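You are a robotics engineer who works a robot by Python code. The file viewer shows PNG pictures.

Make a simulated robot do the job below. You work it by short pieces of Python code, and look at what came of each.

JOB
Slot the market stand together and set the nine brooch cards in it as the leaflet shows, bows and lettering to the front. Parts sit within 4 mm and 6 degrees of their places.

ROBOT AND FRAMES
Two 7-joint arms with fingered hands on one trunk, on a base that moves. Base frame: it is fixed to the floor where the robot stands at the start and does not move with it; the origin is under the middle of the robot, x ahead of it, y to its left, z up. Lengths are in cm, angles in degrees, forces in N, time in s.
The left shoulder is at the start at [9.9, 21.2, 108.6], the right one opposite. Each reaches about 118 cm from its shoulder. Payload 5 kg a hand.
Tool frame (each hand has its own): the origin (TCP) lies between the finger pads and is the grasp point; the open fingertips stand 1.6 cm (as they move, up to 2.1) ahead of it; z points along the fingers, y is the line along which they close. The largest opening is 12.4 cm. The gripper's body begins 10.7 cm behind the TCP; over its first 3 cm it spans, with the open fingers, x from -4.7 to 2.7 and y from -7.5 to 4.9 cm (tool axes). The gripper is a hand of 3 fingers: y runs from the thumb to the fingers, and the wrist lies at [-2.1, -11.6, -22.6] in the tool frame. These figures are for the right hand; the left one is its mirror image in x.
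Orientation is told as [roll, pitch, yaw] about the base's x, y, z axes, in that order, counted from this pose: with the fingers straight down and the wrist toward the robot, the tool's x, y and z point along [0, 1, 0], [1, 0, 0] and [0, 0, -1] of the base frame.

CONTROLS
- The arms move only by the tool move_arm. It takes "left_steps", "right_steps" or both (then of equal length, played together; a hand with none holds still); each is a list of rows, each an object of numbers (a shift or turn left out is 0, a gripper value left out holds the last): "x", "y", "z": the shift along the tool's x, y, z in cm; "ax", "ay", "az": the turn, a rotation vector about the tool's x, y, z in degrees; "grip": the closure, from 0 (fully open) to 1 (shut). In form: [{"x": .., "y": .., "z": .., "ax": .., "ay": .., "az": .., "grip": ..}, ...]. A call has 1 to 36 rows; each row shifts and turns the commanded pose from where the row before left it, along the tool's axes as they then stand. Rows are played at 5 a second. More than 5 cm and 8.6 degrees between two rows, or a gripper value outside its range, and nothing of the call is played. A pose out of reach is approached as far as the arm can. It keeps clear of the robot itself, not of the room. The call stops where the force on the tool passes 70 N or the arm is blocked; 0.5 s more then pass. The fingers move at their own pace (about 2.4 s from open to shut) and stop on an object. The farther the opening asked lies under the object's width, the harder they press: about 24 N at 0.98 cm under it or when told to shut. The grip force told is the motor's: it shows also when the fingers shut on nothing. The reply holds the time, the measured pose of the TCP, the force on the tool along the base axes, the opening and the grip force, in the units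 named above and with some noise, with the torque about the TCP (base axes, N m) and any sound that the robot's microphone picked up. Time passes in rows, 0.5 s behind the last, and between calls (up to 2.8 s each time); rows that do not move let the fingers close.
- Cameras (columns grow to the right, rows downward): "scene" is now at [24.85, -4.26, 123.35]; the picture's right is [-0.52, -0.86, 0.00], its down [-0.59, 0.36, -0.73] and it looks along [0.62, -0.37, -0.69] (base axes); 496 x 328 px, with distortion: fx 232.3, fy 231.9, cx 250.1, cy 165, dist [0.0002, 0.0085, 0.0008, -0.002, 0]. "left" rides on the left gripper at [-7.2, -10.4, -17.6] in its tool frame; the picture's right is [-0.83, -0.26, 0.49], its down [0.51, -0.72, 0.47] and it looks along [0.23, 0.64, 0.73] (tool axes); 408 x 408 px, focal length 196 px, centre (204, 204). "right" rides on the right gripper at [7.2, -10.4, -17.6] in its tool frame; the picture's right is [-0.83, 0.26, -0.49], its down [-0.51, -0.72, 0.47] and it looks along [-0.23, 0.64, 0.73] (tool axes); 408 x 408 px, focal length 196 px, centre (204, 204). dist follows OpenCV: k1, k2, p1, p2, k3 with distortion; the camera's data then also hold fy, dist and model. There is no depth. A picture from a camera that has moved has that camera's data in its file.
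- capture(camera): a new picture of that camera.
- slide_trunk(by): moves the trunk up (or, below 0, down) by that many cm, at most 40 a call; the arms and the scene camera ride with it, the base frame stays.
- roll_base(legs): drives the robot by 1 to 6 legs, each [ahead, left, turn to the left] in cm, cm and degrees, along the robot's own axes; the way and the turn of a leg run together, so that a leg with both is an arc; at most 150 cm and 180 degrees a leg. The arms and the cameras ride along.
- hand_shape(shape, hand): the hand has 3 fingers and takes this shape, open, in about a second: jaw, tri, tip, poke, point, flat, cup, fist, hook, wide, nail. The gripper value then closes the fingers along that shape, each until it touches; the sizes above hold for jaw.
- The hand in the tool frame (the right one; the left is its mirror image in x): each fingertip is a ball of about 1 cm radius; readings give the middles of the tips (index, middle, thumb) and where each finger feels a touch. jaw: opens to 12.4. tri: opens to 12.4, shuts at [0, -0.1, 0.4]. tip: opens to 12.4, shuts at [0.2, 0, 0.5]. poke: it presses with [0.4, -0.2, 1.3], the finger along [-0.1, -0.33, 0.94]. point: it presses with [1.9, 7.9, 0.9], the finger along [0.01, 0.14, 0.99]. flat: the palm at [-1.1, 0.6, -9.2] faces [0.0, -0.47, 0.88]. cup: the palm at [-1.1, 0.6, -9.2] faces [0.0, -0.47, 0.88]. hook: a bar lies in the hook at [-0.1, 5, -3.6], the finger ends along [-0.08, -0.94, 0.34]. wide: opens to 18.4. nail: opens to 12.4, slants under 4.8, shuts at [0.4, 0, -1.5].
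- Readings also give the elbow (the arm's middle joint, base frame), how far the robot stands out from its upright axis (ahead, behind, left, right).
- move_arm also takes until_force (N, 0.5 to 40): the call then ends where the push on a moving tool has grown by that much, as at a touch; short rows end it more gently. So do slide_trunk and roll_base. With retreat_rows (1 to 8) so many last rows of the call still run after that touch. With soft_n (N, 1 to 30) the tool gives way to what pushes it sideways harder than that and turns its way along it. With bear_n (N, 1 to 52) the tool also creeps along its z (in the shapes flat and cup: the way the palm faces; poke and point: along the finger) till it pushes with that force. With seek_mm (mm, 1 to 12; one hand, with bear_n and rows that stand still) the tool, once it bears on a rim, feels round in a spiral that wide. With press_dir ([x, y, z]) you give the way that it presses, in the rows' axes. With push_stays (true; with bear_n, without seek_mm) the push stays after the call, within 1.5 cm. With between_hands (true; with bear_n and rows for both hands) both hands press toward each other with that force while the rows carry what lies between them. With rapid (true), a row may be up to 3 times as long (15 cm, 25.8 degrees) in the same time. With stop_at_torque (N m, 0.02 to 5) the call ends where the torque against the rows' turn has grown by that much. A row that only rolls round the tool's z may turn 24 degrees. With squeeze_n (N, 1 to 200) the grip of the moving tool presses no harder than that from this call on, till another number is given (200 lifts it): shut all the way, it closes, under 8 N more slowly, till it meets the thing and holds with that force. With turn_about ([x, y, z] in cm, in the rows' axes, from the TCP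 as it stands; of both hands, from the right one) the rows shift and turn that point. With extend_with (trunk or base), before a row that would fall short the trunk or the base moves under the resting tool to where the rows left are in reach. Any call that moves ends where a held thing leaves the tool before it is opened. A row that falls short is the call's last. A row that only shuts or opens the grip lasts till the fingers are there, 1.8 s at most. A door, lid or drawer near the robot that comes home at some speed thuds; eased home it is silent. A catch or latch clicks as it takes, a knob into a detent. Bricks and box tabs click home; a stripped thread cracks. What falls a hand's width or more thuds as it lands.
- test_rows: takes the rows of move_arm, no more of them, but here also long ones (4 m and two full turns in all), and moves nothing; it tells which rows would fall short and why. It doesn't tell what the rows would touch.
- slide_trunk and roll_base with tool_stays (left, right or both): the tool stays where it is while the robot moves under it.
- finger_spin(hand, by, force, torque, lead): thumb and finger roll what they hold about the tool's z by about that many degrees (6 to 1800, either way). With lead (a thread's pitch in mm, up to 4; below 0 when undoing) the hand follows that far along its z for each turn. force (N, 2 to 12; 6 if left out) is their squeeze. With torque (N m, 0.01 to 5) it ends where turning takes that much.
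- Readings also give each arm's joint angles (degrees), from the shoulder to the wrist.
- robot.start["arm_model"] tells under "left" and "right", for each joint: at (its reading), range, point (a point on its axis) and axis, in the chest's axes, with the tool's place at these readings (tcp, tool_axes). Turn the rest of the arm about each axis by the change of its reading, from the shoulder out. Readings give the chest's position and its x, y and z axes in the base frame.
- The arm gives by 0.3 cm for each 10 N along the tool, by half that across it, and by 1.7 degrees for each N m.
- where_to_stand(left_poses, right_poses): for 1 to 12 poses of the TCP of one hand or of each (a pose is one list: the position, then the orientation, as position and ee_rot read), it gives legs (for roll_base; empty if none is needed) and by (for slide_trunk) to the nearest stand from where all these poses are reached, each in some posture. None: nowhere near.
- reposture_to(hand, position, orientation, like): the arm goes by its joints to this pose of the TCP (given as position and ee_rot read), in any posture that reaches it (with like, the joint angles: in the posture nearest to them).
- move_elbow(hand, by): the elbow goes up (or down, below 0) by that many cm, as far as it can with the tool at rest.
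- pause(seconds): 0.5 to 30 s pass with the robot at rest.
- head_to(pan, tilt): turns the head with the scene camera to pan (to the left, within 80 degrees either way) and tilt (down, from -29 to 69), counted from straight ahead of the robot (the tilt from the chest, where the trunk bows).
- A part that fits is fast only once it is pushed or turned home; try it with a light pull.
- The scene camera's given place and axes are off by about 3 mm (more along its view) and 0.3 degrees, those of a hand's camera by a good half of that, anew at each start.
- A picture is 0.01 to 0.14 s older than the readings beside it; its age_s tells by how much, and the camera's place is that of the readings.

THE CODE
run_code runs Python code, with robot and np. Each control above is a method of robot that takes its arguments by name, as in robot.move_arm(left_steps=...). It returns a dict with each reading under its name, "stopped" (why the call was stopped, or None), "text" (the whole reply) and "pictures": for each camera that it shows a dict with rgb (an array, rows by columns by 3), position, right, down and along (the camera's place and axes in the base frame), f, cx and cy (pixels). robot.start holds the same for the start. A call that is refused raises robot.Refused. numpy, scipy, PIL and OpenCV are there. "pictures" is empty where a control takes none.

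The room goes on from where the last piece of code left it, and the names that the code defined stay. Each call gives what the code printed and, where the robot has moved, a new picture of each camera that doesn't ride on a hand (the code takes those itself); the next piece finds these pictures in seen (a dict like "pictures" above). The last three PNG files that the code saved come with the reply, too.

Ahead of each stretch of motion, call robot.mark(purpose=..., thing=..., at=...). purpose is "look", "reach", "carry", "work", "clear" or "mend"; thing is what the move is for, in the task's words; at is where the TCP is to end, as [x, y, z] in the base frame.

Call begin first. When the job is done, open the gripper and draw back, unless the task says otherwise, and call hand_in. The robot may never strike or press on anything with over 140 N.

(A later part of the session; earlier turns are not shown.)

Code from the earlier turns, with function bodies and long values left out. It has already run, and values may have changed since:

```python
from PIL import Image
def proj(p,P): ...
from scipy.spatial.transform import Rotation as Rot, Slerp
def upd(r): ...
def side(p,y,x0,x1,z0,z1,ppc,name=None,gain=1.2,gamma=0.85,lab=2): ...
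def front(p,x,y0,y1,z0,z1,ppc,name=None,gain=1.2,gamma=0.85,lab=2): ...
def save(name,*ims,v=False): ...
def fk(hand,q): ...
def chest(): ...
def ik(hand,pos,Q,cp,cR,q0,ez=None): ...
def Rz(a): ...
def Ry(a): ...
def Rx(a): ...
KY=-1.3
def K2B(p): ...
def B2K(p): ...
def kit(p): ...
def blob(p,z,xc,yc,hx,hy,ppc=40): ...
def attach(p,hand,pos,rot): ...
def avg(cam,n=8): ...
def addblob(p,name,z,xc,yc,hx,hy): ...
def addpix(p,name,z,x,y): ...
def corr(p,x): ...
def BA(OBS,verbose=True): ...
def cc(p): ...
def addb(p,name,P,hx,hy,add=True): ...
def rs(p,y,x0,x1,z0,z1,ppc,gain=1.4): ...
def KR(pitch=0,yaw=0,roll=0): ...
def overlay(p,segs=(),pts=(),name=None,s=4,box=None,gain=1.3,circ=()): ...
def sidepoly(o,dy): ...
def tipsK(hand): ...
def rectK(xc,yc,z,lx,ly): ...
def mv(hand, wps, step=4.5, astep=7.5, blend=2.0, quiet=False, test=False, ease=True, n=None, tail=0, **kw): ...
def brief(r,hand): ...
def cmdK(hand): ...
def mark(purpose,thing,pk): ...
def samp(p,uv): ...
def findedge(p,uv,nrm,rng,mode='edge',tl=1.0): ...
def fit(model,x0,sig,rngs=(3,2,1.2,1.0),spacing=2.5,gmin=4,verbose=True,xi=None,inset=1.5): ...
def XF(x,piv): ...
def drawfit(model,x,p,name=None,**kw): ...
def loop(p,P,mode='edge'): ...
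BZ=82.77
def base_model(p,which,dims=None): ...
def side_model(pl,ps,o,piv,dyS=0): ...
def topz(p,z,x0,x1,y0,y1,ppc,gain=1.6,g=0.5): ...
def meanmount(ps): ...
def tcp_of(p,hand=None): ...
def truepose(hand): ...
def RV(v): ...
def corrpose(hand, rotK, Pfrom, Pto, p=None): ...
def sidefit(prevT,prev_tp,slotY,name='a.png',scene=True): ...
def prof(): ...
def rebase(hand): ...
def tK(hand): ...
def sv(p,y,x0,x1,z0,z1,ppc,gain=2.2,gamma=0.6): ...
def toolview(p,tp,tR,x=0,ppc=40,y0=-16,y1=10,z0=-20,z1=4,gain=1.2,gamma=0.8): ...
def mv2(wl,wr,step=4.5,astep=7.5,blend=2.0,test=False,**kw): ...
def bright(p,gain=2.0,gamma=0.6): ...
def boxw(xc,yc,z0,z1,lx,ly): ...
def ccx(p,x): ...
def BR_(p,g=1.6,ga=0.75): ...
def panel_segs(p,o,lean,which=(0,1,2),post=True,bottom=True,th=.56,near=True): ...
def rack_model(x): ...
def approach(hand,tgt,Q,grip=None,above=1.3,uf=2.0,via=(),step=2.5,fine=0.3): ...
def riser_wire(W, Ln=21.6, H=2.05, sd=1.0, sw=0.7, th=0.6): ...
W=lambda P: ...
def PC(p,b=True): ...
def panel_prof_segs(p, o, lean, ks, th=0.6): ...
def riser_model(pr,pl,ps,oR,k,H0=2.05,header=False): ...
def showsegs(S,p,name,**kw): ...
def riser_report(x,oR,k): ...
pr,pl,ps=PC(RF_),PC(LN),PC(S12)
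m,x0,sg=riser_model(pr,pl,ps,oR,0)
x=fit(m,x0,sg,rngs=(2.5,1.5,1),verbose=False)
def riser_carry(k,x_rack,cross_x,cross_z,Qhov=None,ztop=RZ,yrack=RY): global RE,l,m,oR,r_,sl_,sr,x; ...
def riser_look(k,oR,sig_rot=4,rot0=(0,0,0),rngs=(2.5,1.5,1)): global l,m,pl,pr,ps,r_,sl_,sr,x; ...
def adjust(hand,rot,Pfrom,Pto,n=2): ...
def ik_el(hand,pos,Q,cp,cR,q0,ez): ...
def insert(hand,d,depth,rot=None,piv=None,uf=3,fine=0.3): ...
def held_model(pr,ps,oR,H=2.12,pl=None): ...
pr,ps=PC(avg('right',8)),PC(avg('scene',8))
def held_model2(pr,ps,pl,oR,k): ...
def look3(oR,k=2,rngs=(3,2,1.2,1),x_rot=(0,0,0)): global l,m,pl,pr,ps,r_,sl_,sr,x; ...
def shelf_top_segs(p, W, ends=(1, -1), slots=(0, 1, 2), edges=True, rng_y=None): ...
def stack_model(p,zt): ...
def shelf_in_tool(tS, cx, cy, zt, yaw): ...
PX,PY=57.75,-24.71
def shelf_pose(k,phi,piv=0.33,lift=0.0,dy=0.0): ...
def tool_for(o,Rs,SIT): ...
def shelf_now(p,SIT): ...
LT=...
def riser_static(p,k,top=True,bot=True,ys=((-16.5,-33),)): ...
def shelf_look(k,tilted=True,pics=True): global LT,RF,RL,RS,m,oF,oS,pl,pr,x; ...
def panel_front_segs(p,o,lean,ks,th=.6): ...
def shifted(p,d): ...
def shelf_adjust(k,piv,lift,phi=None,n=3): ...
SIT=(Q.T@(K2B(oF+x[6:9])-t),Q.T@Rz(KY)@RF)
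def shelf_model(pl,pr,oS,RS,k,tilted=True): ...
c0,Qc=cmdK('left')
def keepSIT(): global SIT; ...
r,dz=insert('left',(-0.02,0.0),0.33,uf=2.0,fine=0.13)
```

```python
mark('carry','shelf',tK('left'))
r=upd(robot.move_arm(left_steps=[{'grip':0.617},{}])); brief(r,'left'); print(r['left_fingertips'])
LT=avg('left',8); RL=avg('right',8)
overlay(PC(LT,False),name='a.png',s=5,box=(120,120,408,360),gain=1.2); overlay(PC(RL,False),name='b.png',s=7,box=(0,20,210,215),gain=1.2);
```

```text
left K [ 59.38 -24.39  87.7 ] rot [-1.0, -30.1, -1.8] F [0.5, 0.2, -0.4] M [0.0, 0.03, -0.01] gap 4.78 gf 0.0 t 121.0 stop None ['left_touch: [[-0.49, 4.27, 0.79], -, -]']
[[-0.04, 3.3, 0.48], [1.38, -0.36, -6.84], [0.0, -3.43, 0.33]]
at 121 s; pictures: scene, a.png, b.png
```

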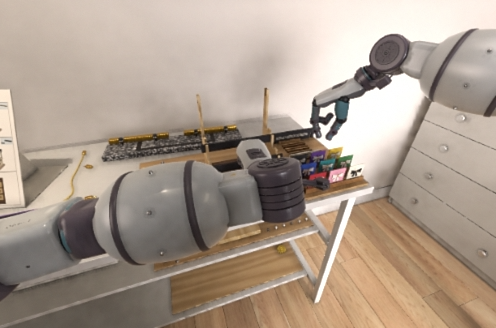

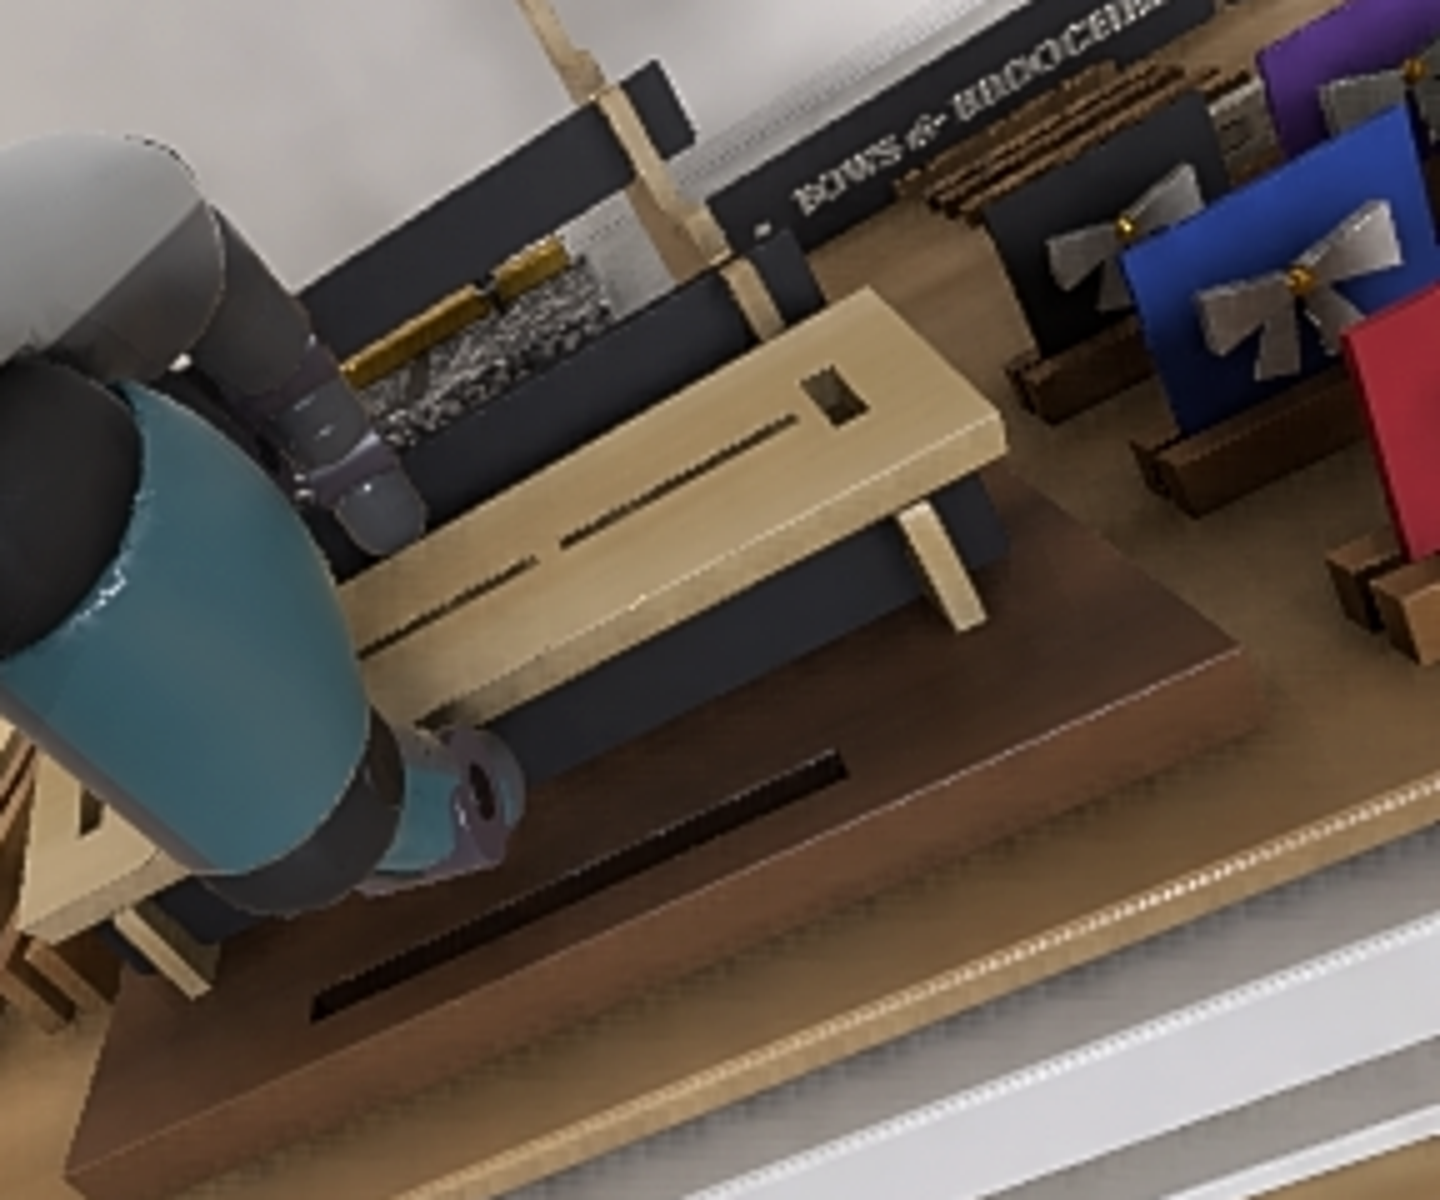

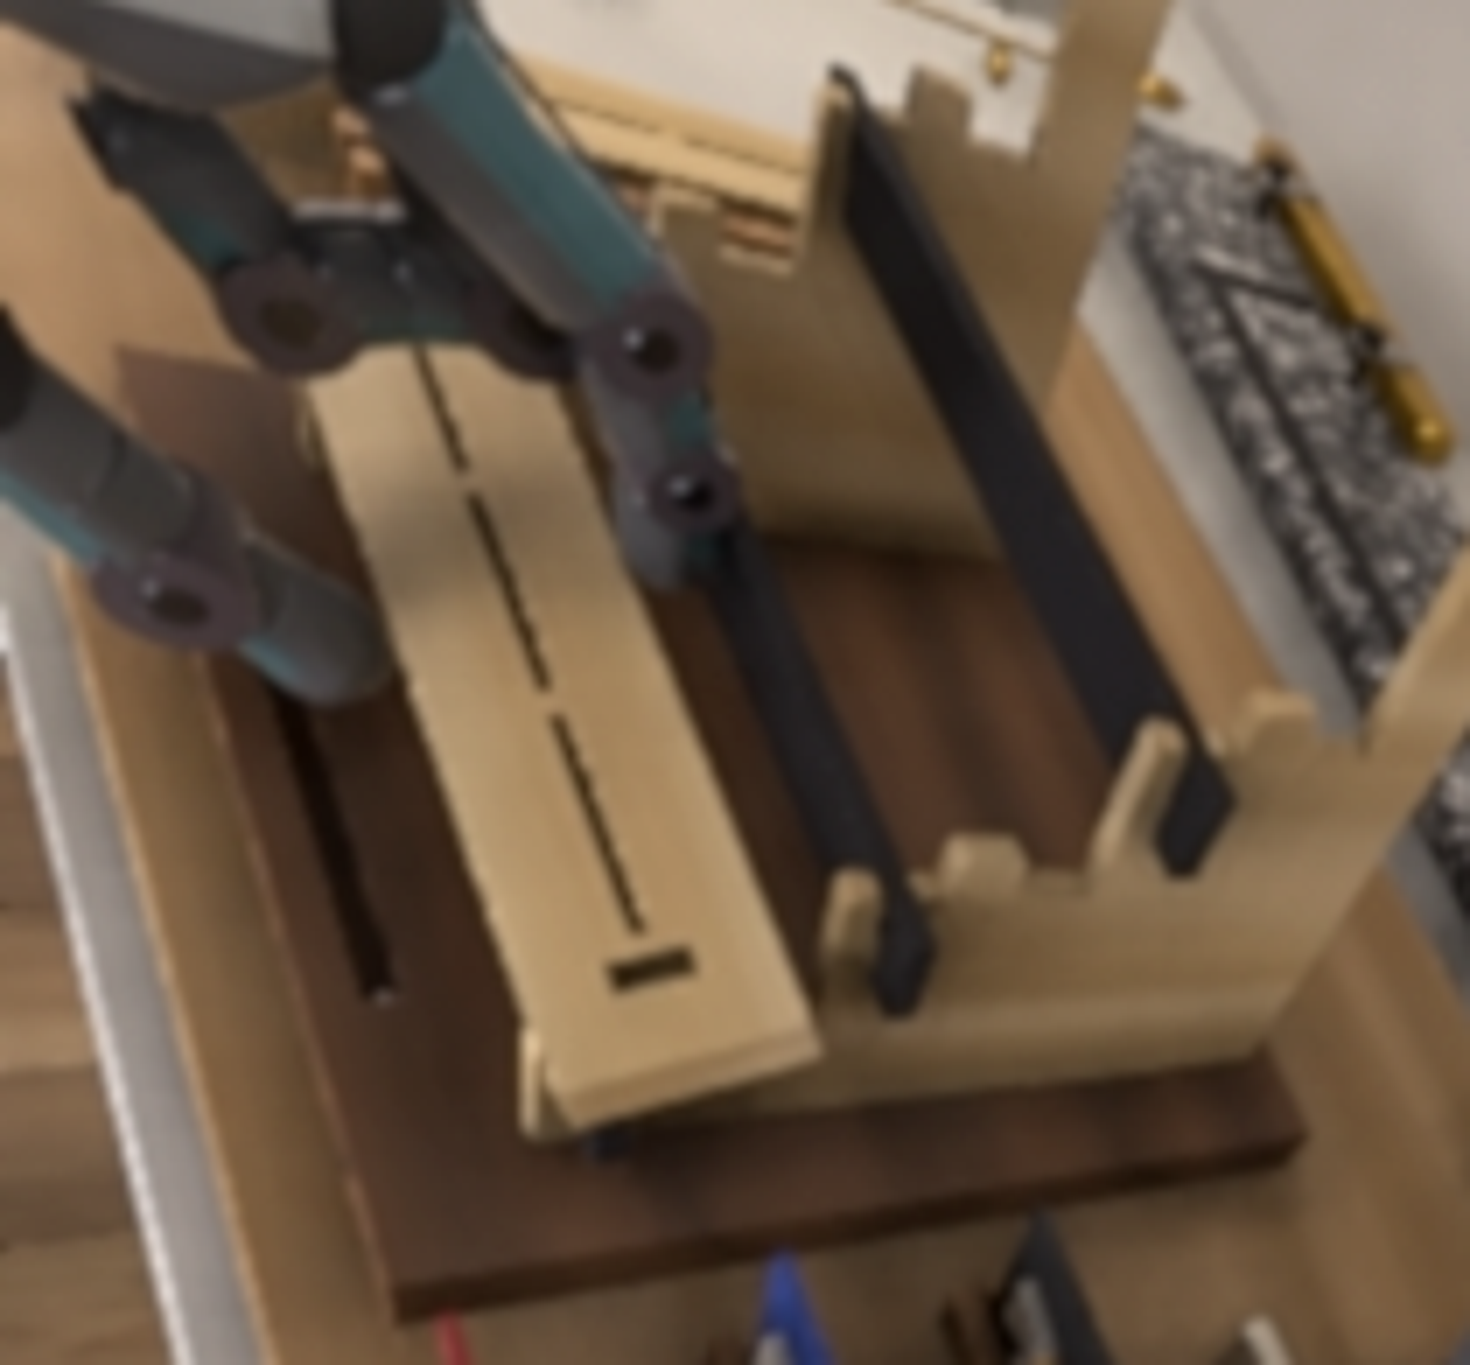

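```python
def shelf_free(k,o0,R0,pics=True,new=True,rngs=(3,2,1.2,1),xi=None):
    global pl,pr,m,x,LT,RL,oF,RF
    if new: LT=avg('left',8); RL=avg('right',8)
    pl,pr=PC(LT,False),PC(RL,False)
    m,x0,sg=shelf_model(pl,pr,o0,R0,k,True); sg[:3]=.3; sg[4]=5; x0[6:12]=xi if xi is not None else 0; x=fit(m,x0,sg,rngs=rngs,verbose=False)
    oF=o0+x[:3]; RF=RV(x[3:6])@R0; W=lambda P:np.array(P,float)@RF.T+oF; z=3+4*k
    print('mad',np.median(np.abs(fit.e)).round(2),'d',x[:6].round(2),'cams',x[6:12].round(2),'dims',x[12:17].round(2),'pan',x[17:].round(2))
    print('rot',Rot.from_matrix(RF).as_euler('yxz',degrees=True).round(2))
    for s,i in ((1,17),(-1,19)):
        ten=np.array([PX+x[i]+5*k,PY+9.5*s+x[i+1]+z*np.tan(np.radians(x[21])),BZ+z]); f=W((-2.25,9.5*s,-1.1))-ten; mo=W((0,9.5*s,-1.1))-ten; print('side',s,'front lower edge',f.round(2),'mortise',mo.round(2))
    if pics: showsegs(m(x),pl,'a.png',s=5,box=(120,120,408,360)); showsegs(m(x),pr,'b.png',s=7,box=(0,20,210,215))
xc=x[6:12].copy()
o0,R0=shelf_pose(0,21,0.25); shelf_free(0,o0,R0,new=False,xi=xc)
```

```text
mad 0.13 d [-0.08 -0.    0.11  0.33  1.09  0.22] cams [ 0.11 -0.14 -0.18 -0.13 -0.3   0.01] dims [ 4.47 23.02  1.1   1.46  0.69] pan [ 0.01 -0.01 -0.04  0.01 -0.13]
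rot [-19.91   0.33   0.22]
side 1 front lower edge [0.09 0.01 0.2 ] mortise [2.2  0.02 0.96]
side -1 front lower edge [ 0.22 -0.    0.09] mortise [ 2.33 -0.    0.85]
at 121 s; pictures: a.png, b.png
```

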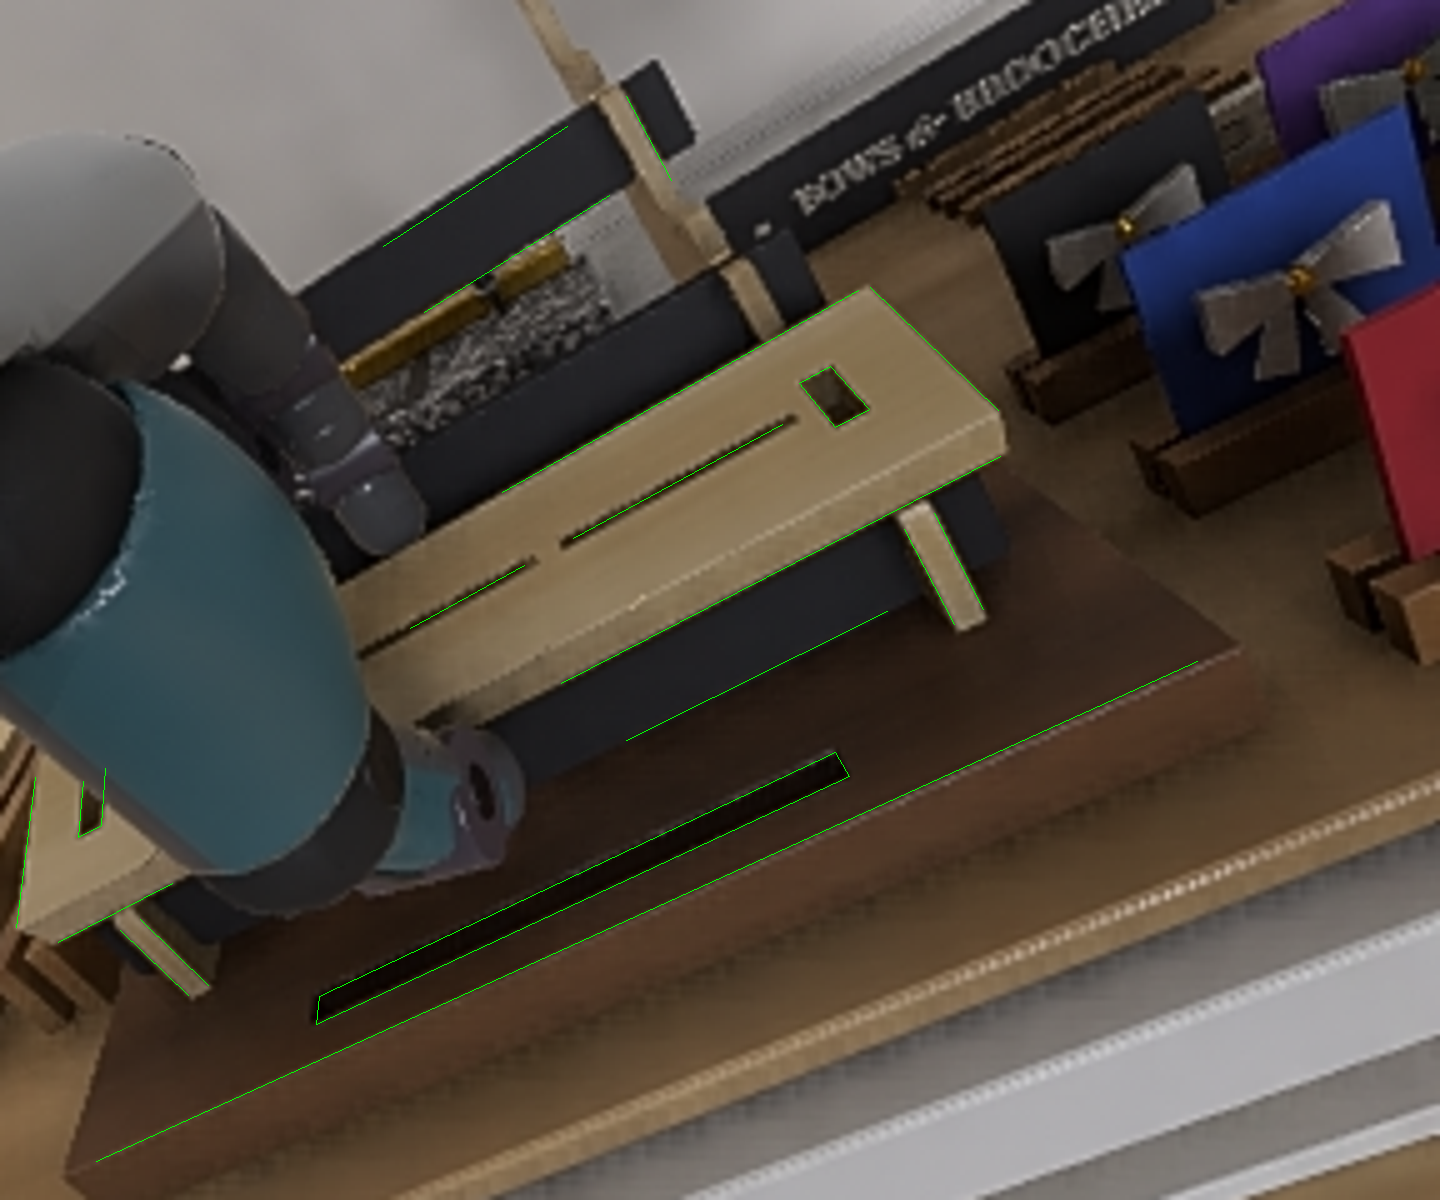

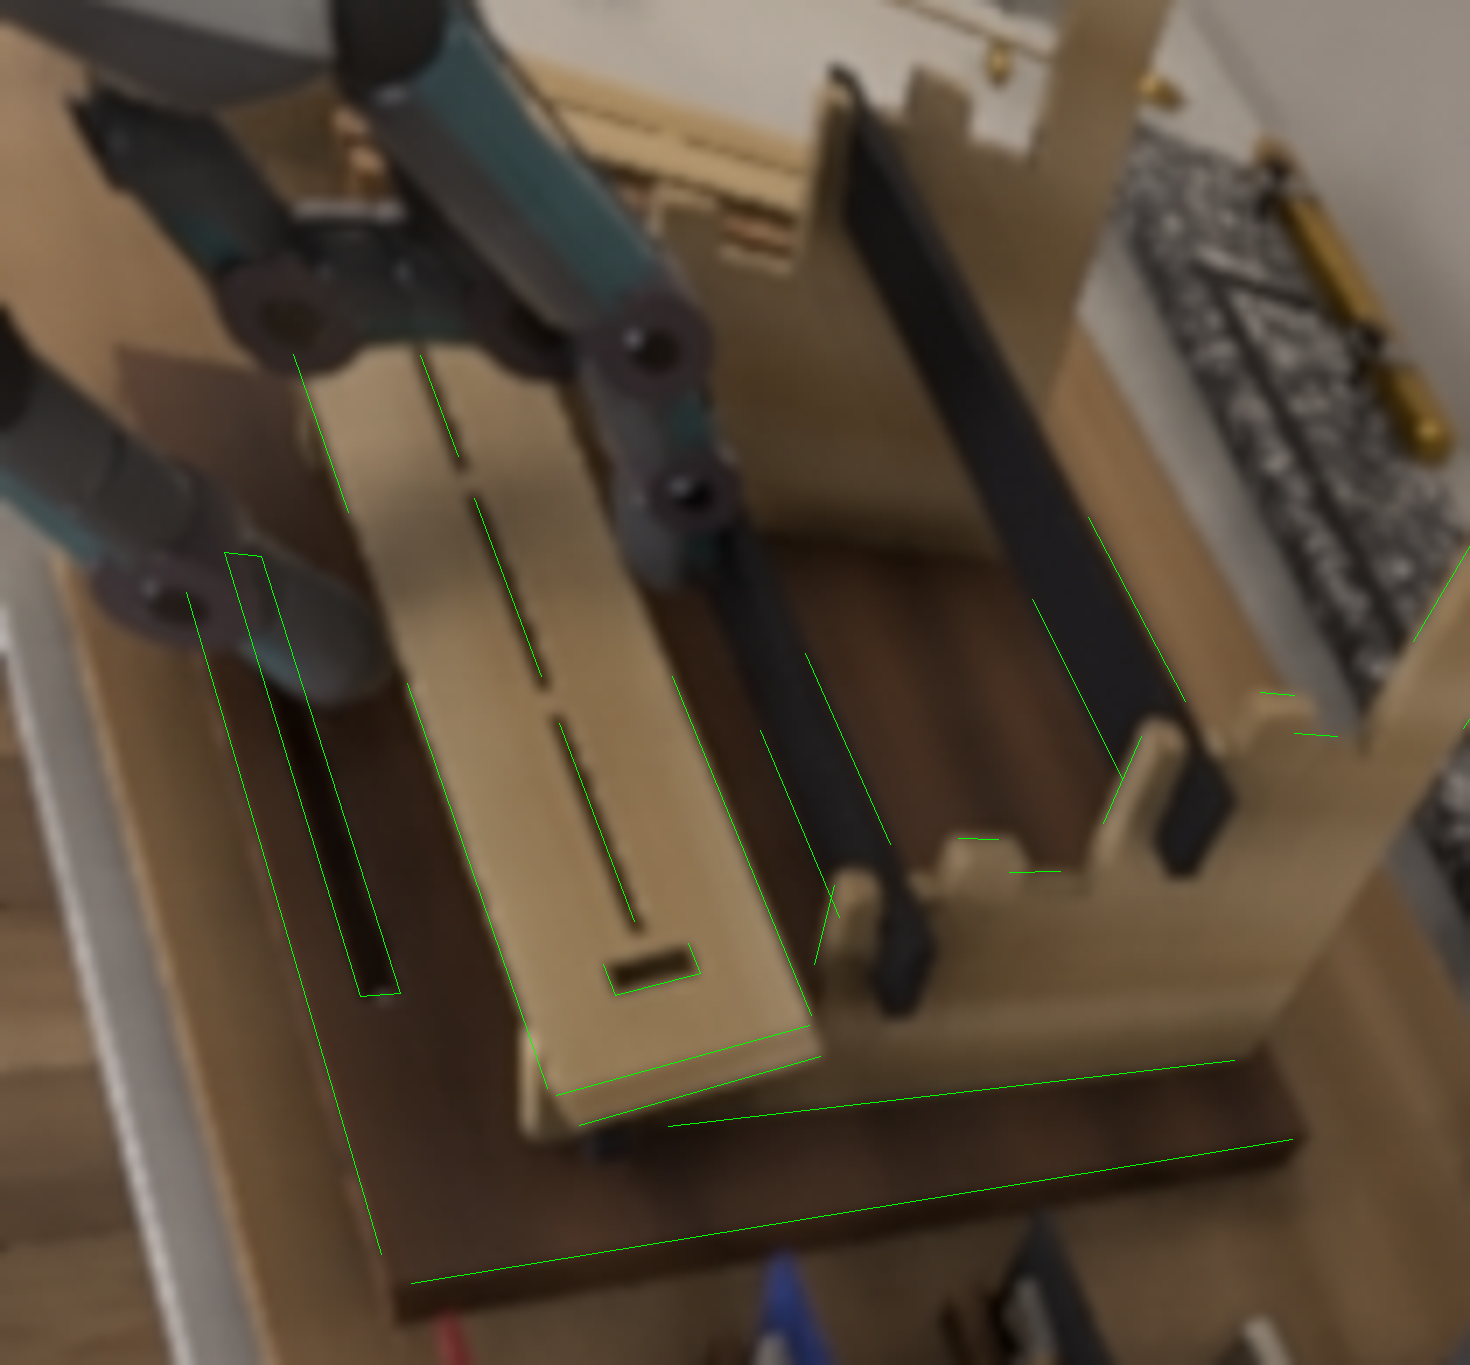

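```python
LT2=avg('left',24); RL2=avg('right',24)
a=shifted(PC(LT2,False),x[6:9]); b=shifted(PC(RL2,False),x[9:12])
W=lambda P:np.array(P,float)@RF.T+oF
def tenon_wire(k,s,xx=0,yy=0):
    X=PX+5*k+2.5+xx; Y=PY+9.5*s+yy; Z=BZ+3+4*k
    return [(np.array(rectK(X,Y,Z+.95,.8,.3)),'red'),(np.array(rectK(X,Y,Z+.75,1.2,.6)),'orange')]
sg_=[(W(rectK(0,-9.5,0,1.47,.68)),'lime'),(W(rectK(0,-9.5,-1.1,1.47,.68)),'cyan')]+tenon_wire(0,-1)
uv=proj(a,[W((0,-9.5,0))])[0].astype(int); bx=(uv[0]-20,uv[1]-24,uv[0]+28,uv[1]+30)
A=overlay(a,s=16,box=bx,gain=1.6); B=overlay(a,sg_,s=16,box=bx,gain=1.6); Image.fromarray(np.hstack([A,B])).save('a.png')
uv=proj(b,[W((0,-9.5,0))])[0].astype(int); bx=(uv[0]-24,uv[1]-20,uv[0]+32,uv[1]+32)
A=overlay(b,s=14,box=bx,gain=1.6); B=overlay(b,sg_,s=14,box=bx,gain=1.6); Image.fromarray(np.hstack([A,B])).save('b.png')
```

```text
at 121 s; pictures: a.png, b.png
```

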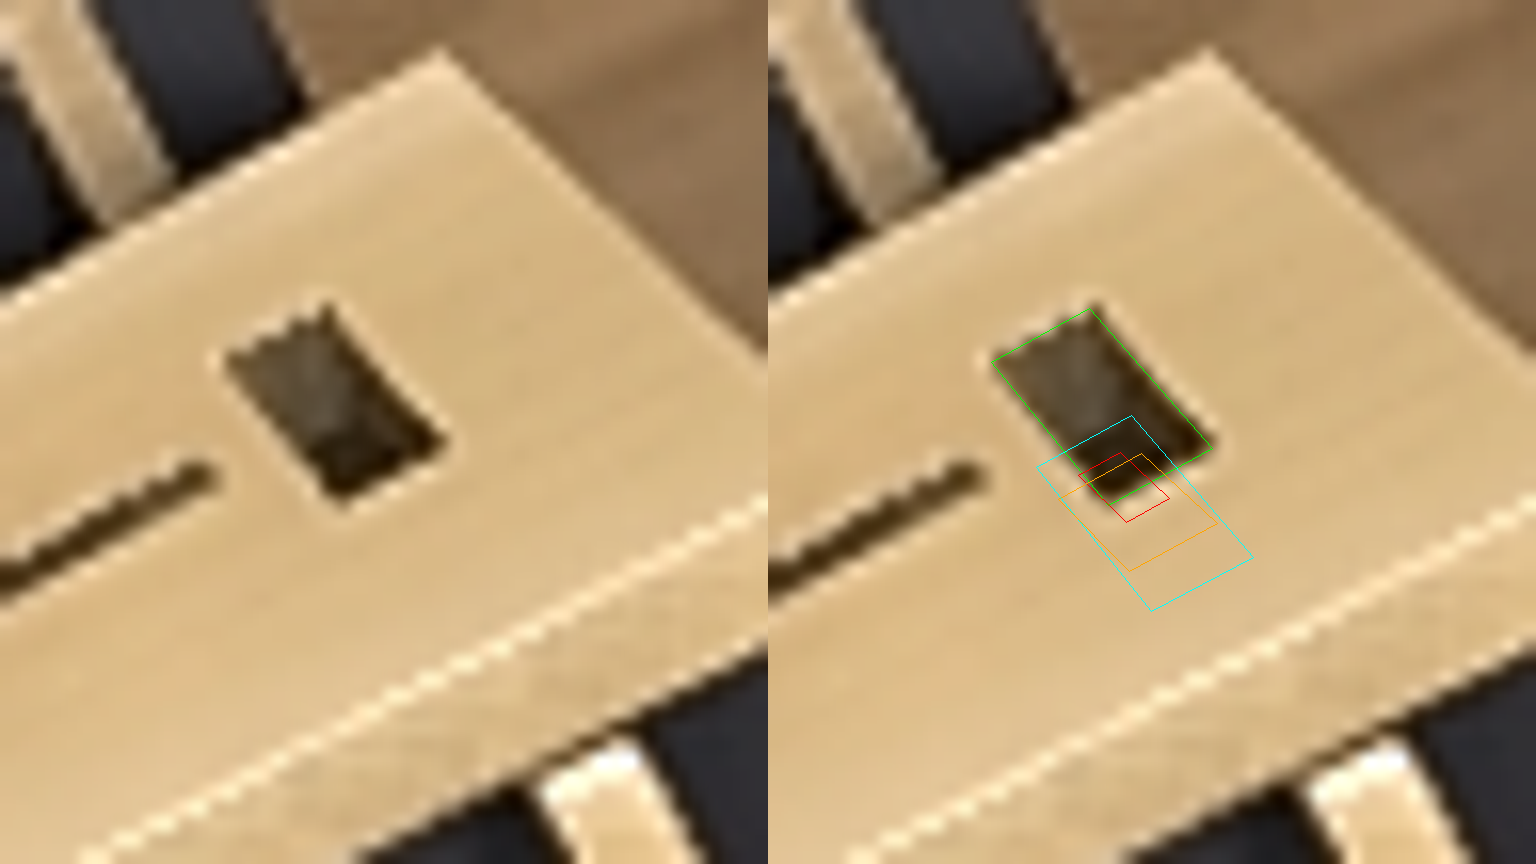

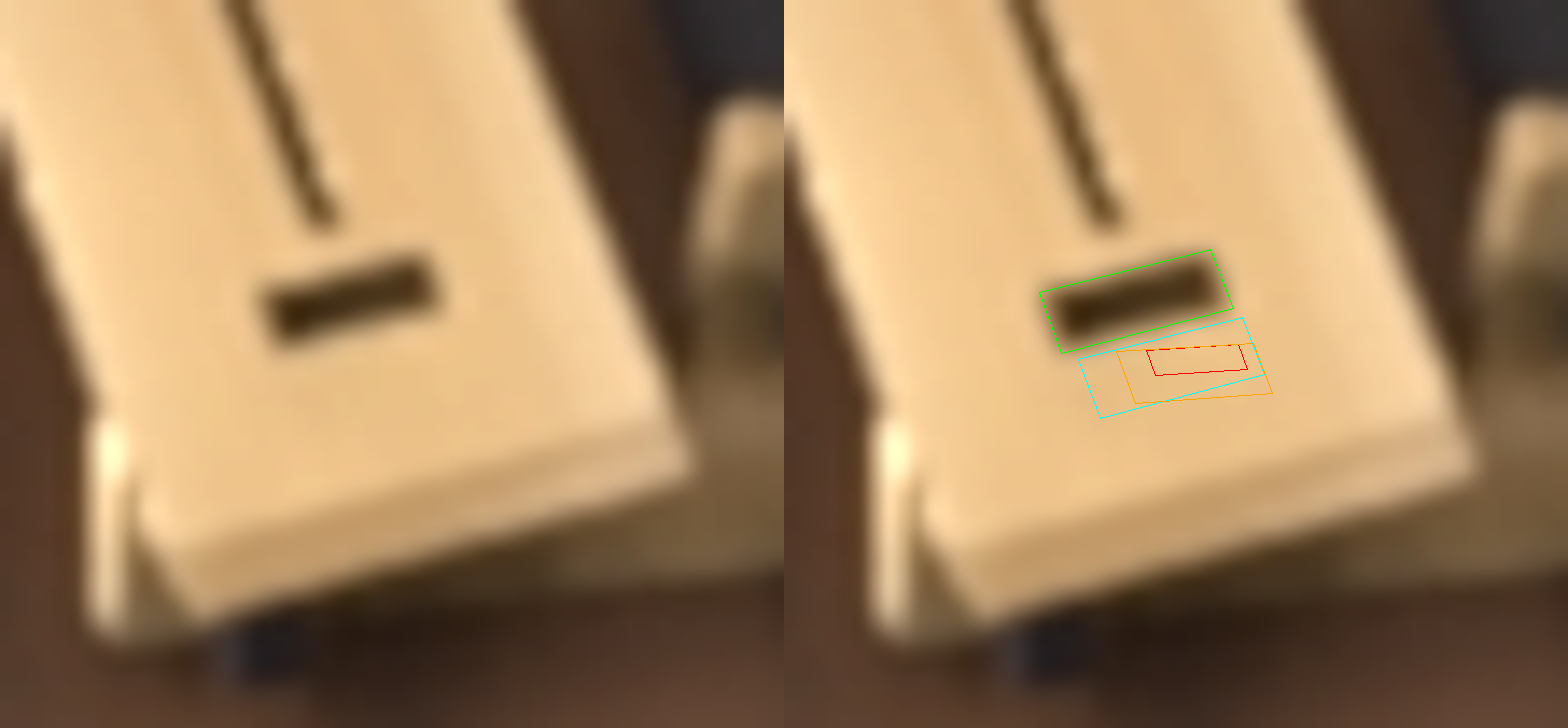

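```python
mark('clear','shelf',tK('left')+[0,0,0.55])
rebase('left'); c0,Qc=cmdK('left')
r=mv('left',[(c0+[-0.03,0,0.6],Qc)],step=1,n=2)
xc=x[6:12].copy(); o1,R1=oF.copy(),RF.copy()
LT=avg('left',8); RL=avg('right',8)
overlay(PC(LT,False),name='a.png',s=5,box=(120,120,408,360),gain=1.2); overlay(PC(RL,False),name='b.png',s=7,box=(0,20,210,215),gain=1.2);
```

```text
left K [ 59.44 -24.42  88.19] rot [-1.0, -30.1, -1.8] F [-0.9, -0.4, -0.3] M [-0.01, -0.01, 0.03] gap 4.8 gf 0.1 t 121.7 stop None []
at 122 s; pictures: scene, a.png, b.png
```

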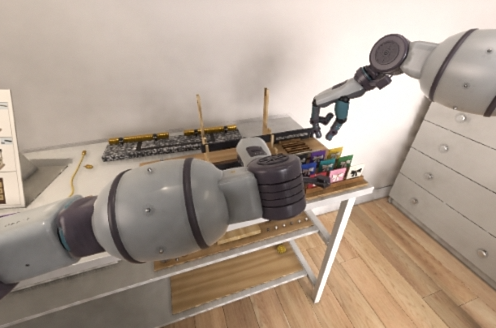

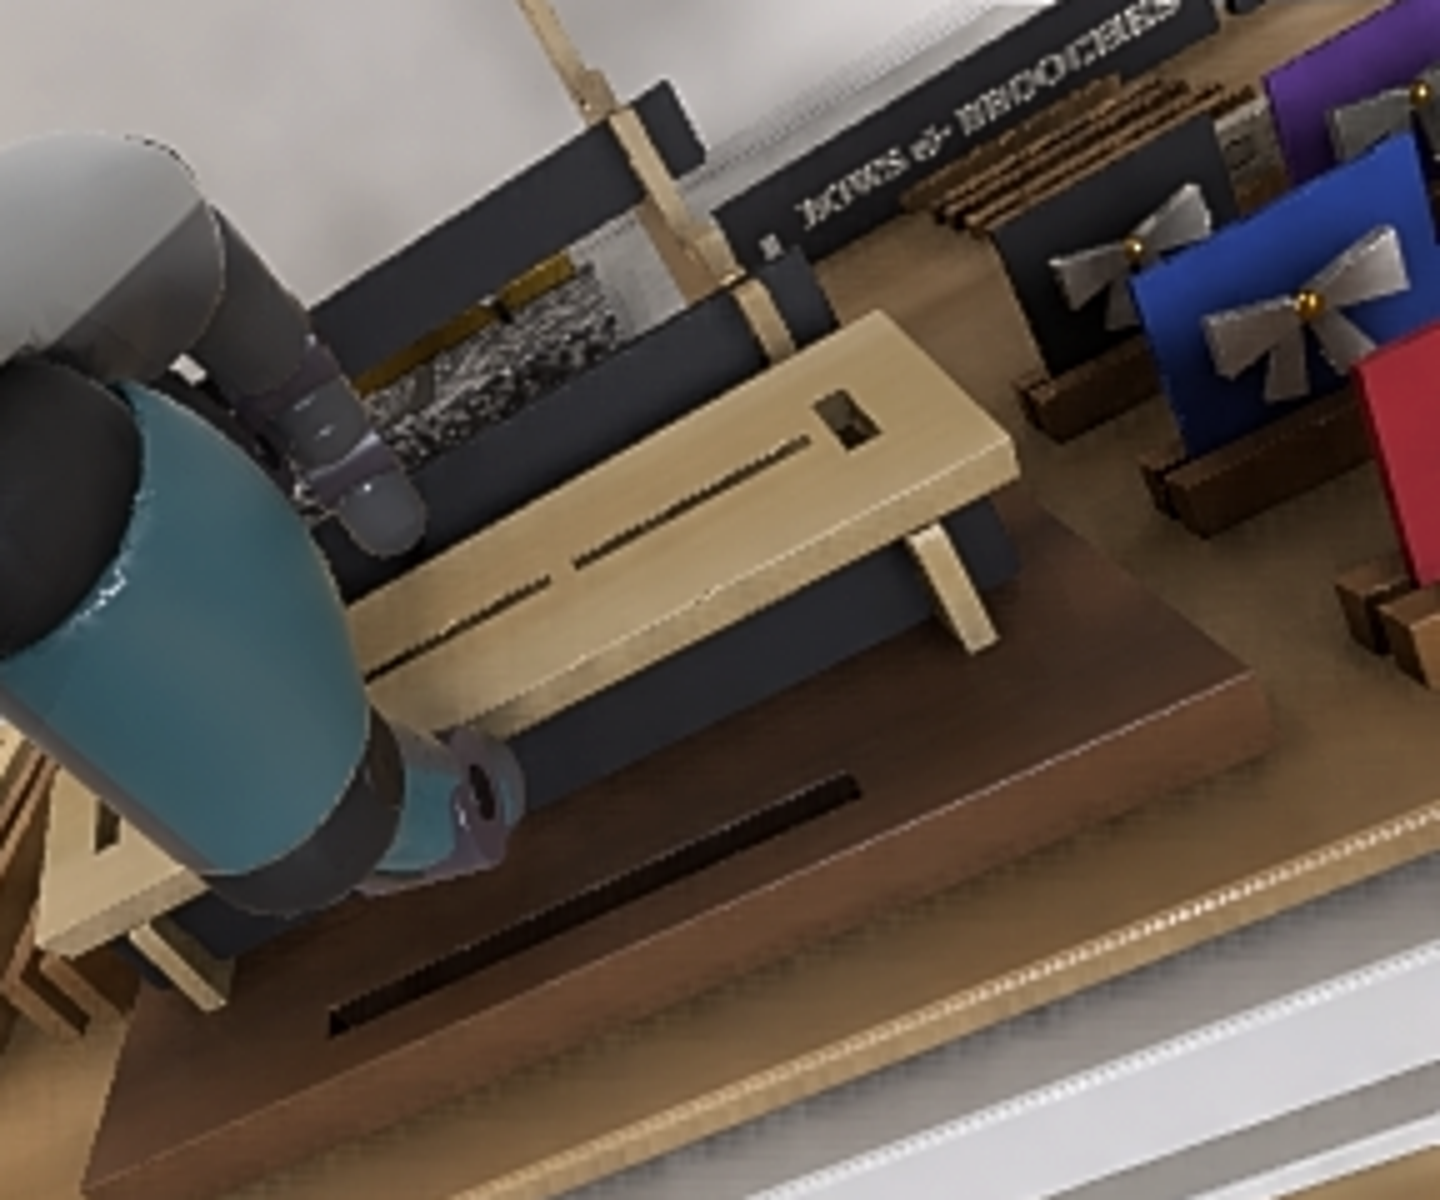

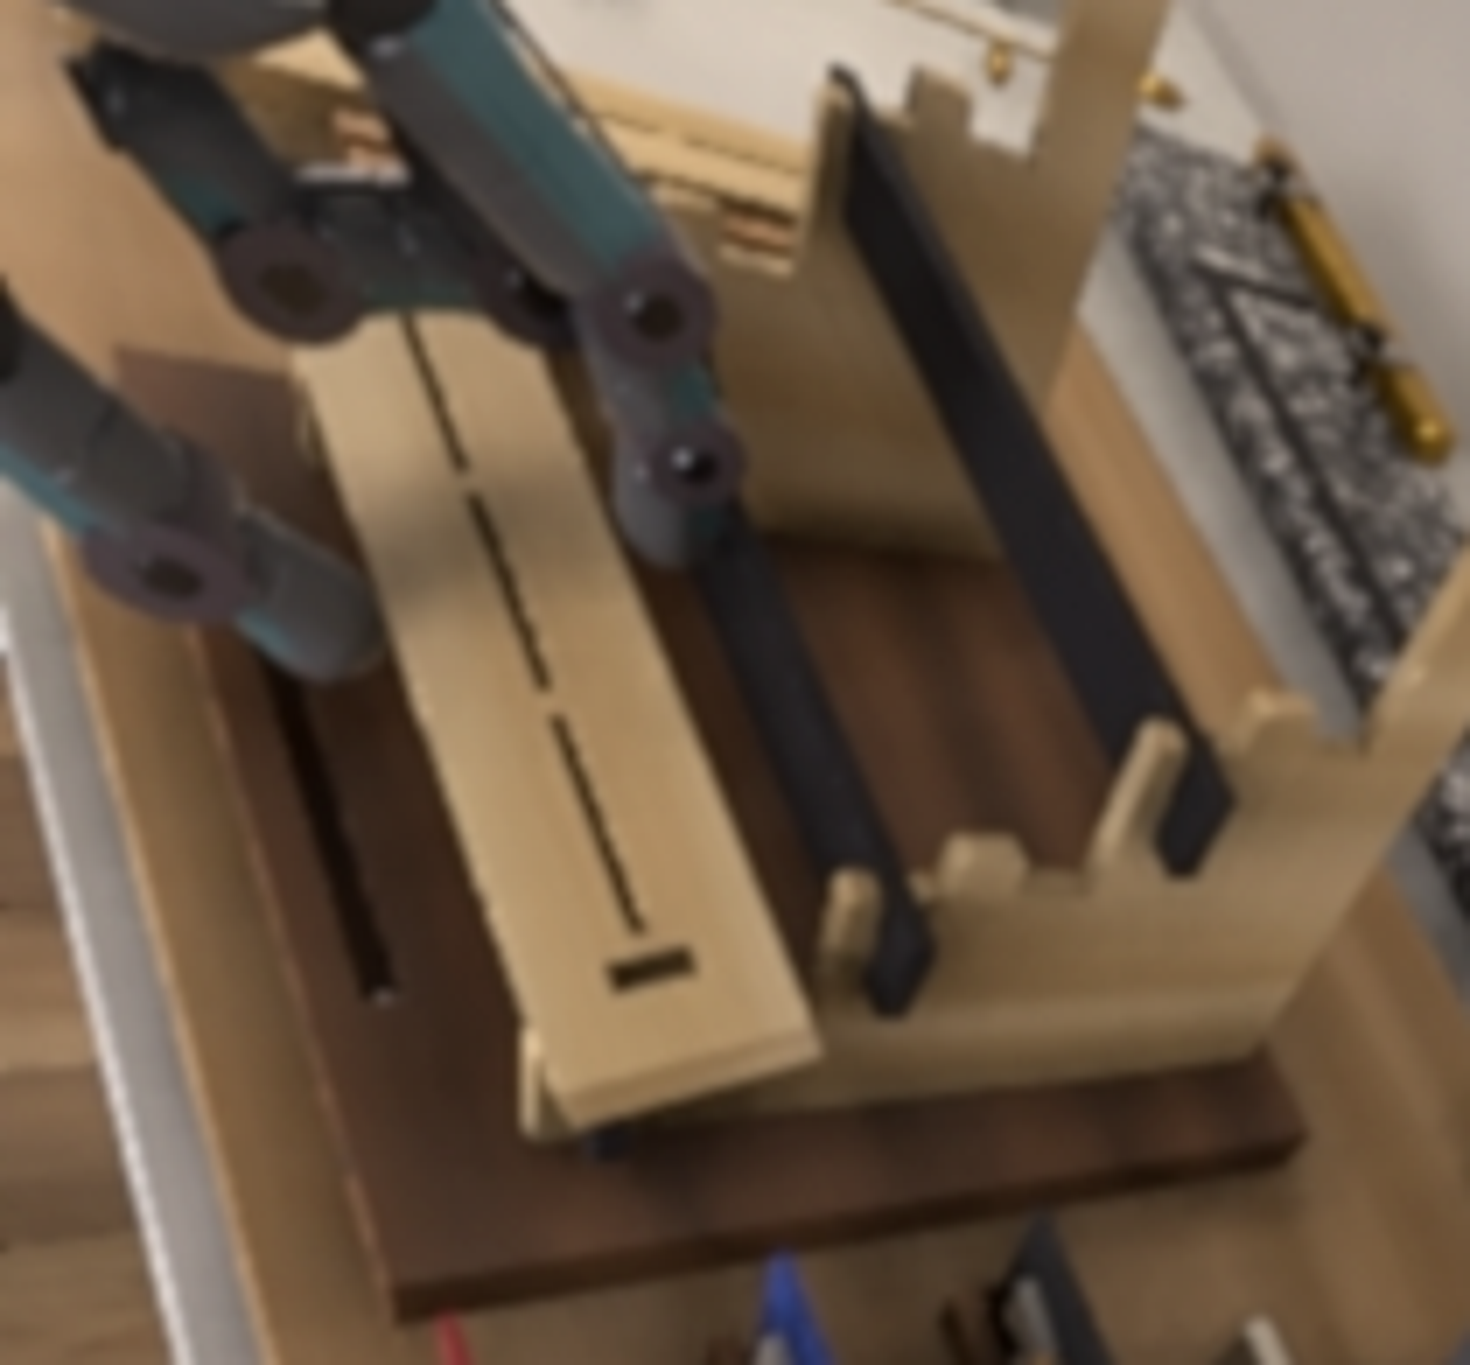

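```python
mark('work','shelf',tK('left'))
r=upd(robot.move_arm(left_steps=[{'grip':0.645},{'grip':0.675},{'grip':0.705}])); brief(r,'left'); print(r['left_fingertips'])
LT=avg('left',8); RL=avg('right',8)
overlay(PC(LT,False),name='a.png',s=5,box=(120,120,408,360),gain=1.2); overlay(PC(RL,False),name='b.png',s=7,box=(0,20,210,215),gain=1.2);
```

```text
left K [ 59.44 -24.42  88.2 ] rot [-1.0, -30.1, -1.8] F [0.5, -0.8, -0.1] M [0.0, -0.03, 0.0] gap 3.5 gf 0.0 t 123.0 stop None []
[[-0.14, 2.82, 0.56], [1.35, -0.5, -5.7], [0.04, -2.88, 0.3]]
at 123 s; pictures: scene, a.png, b.png
```

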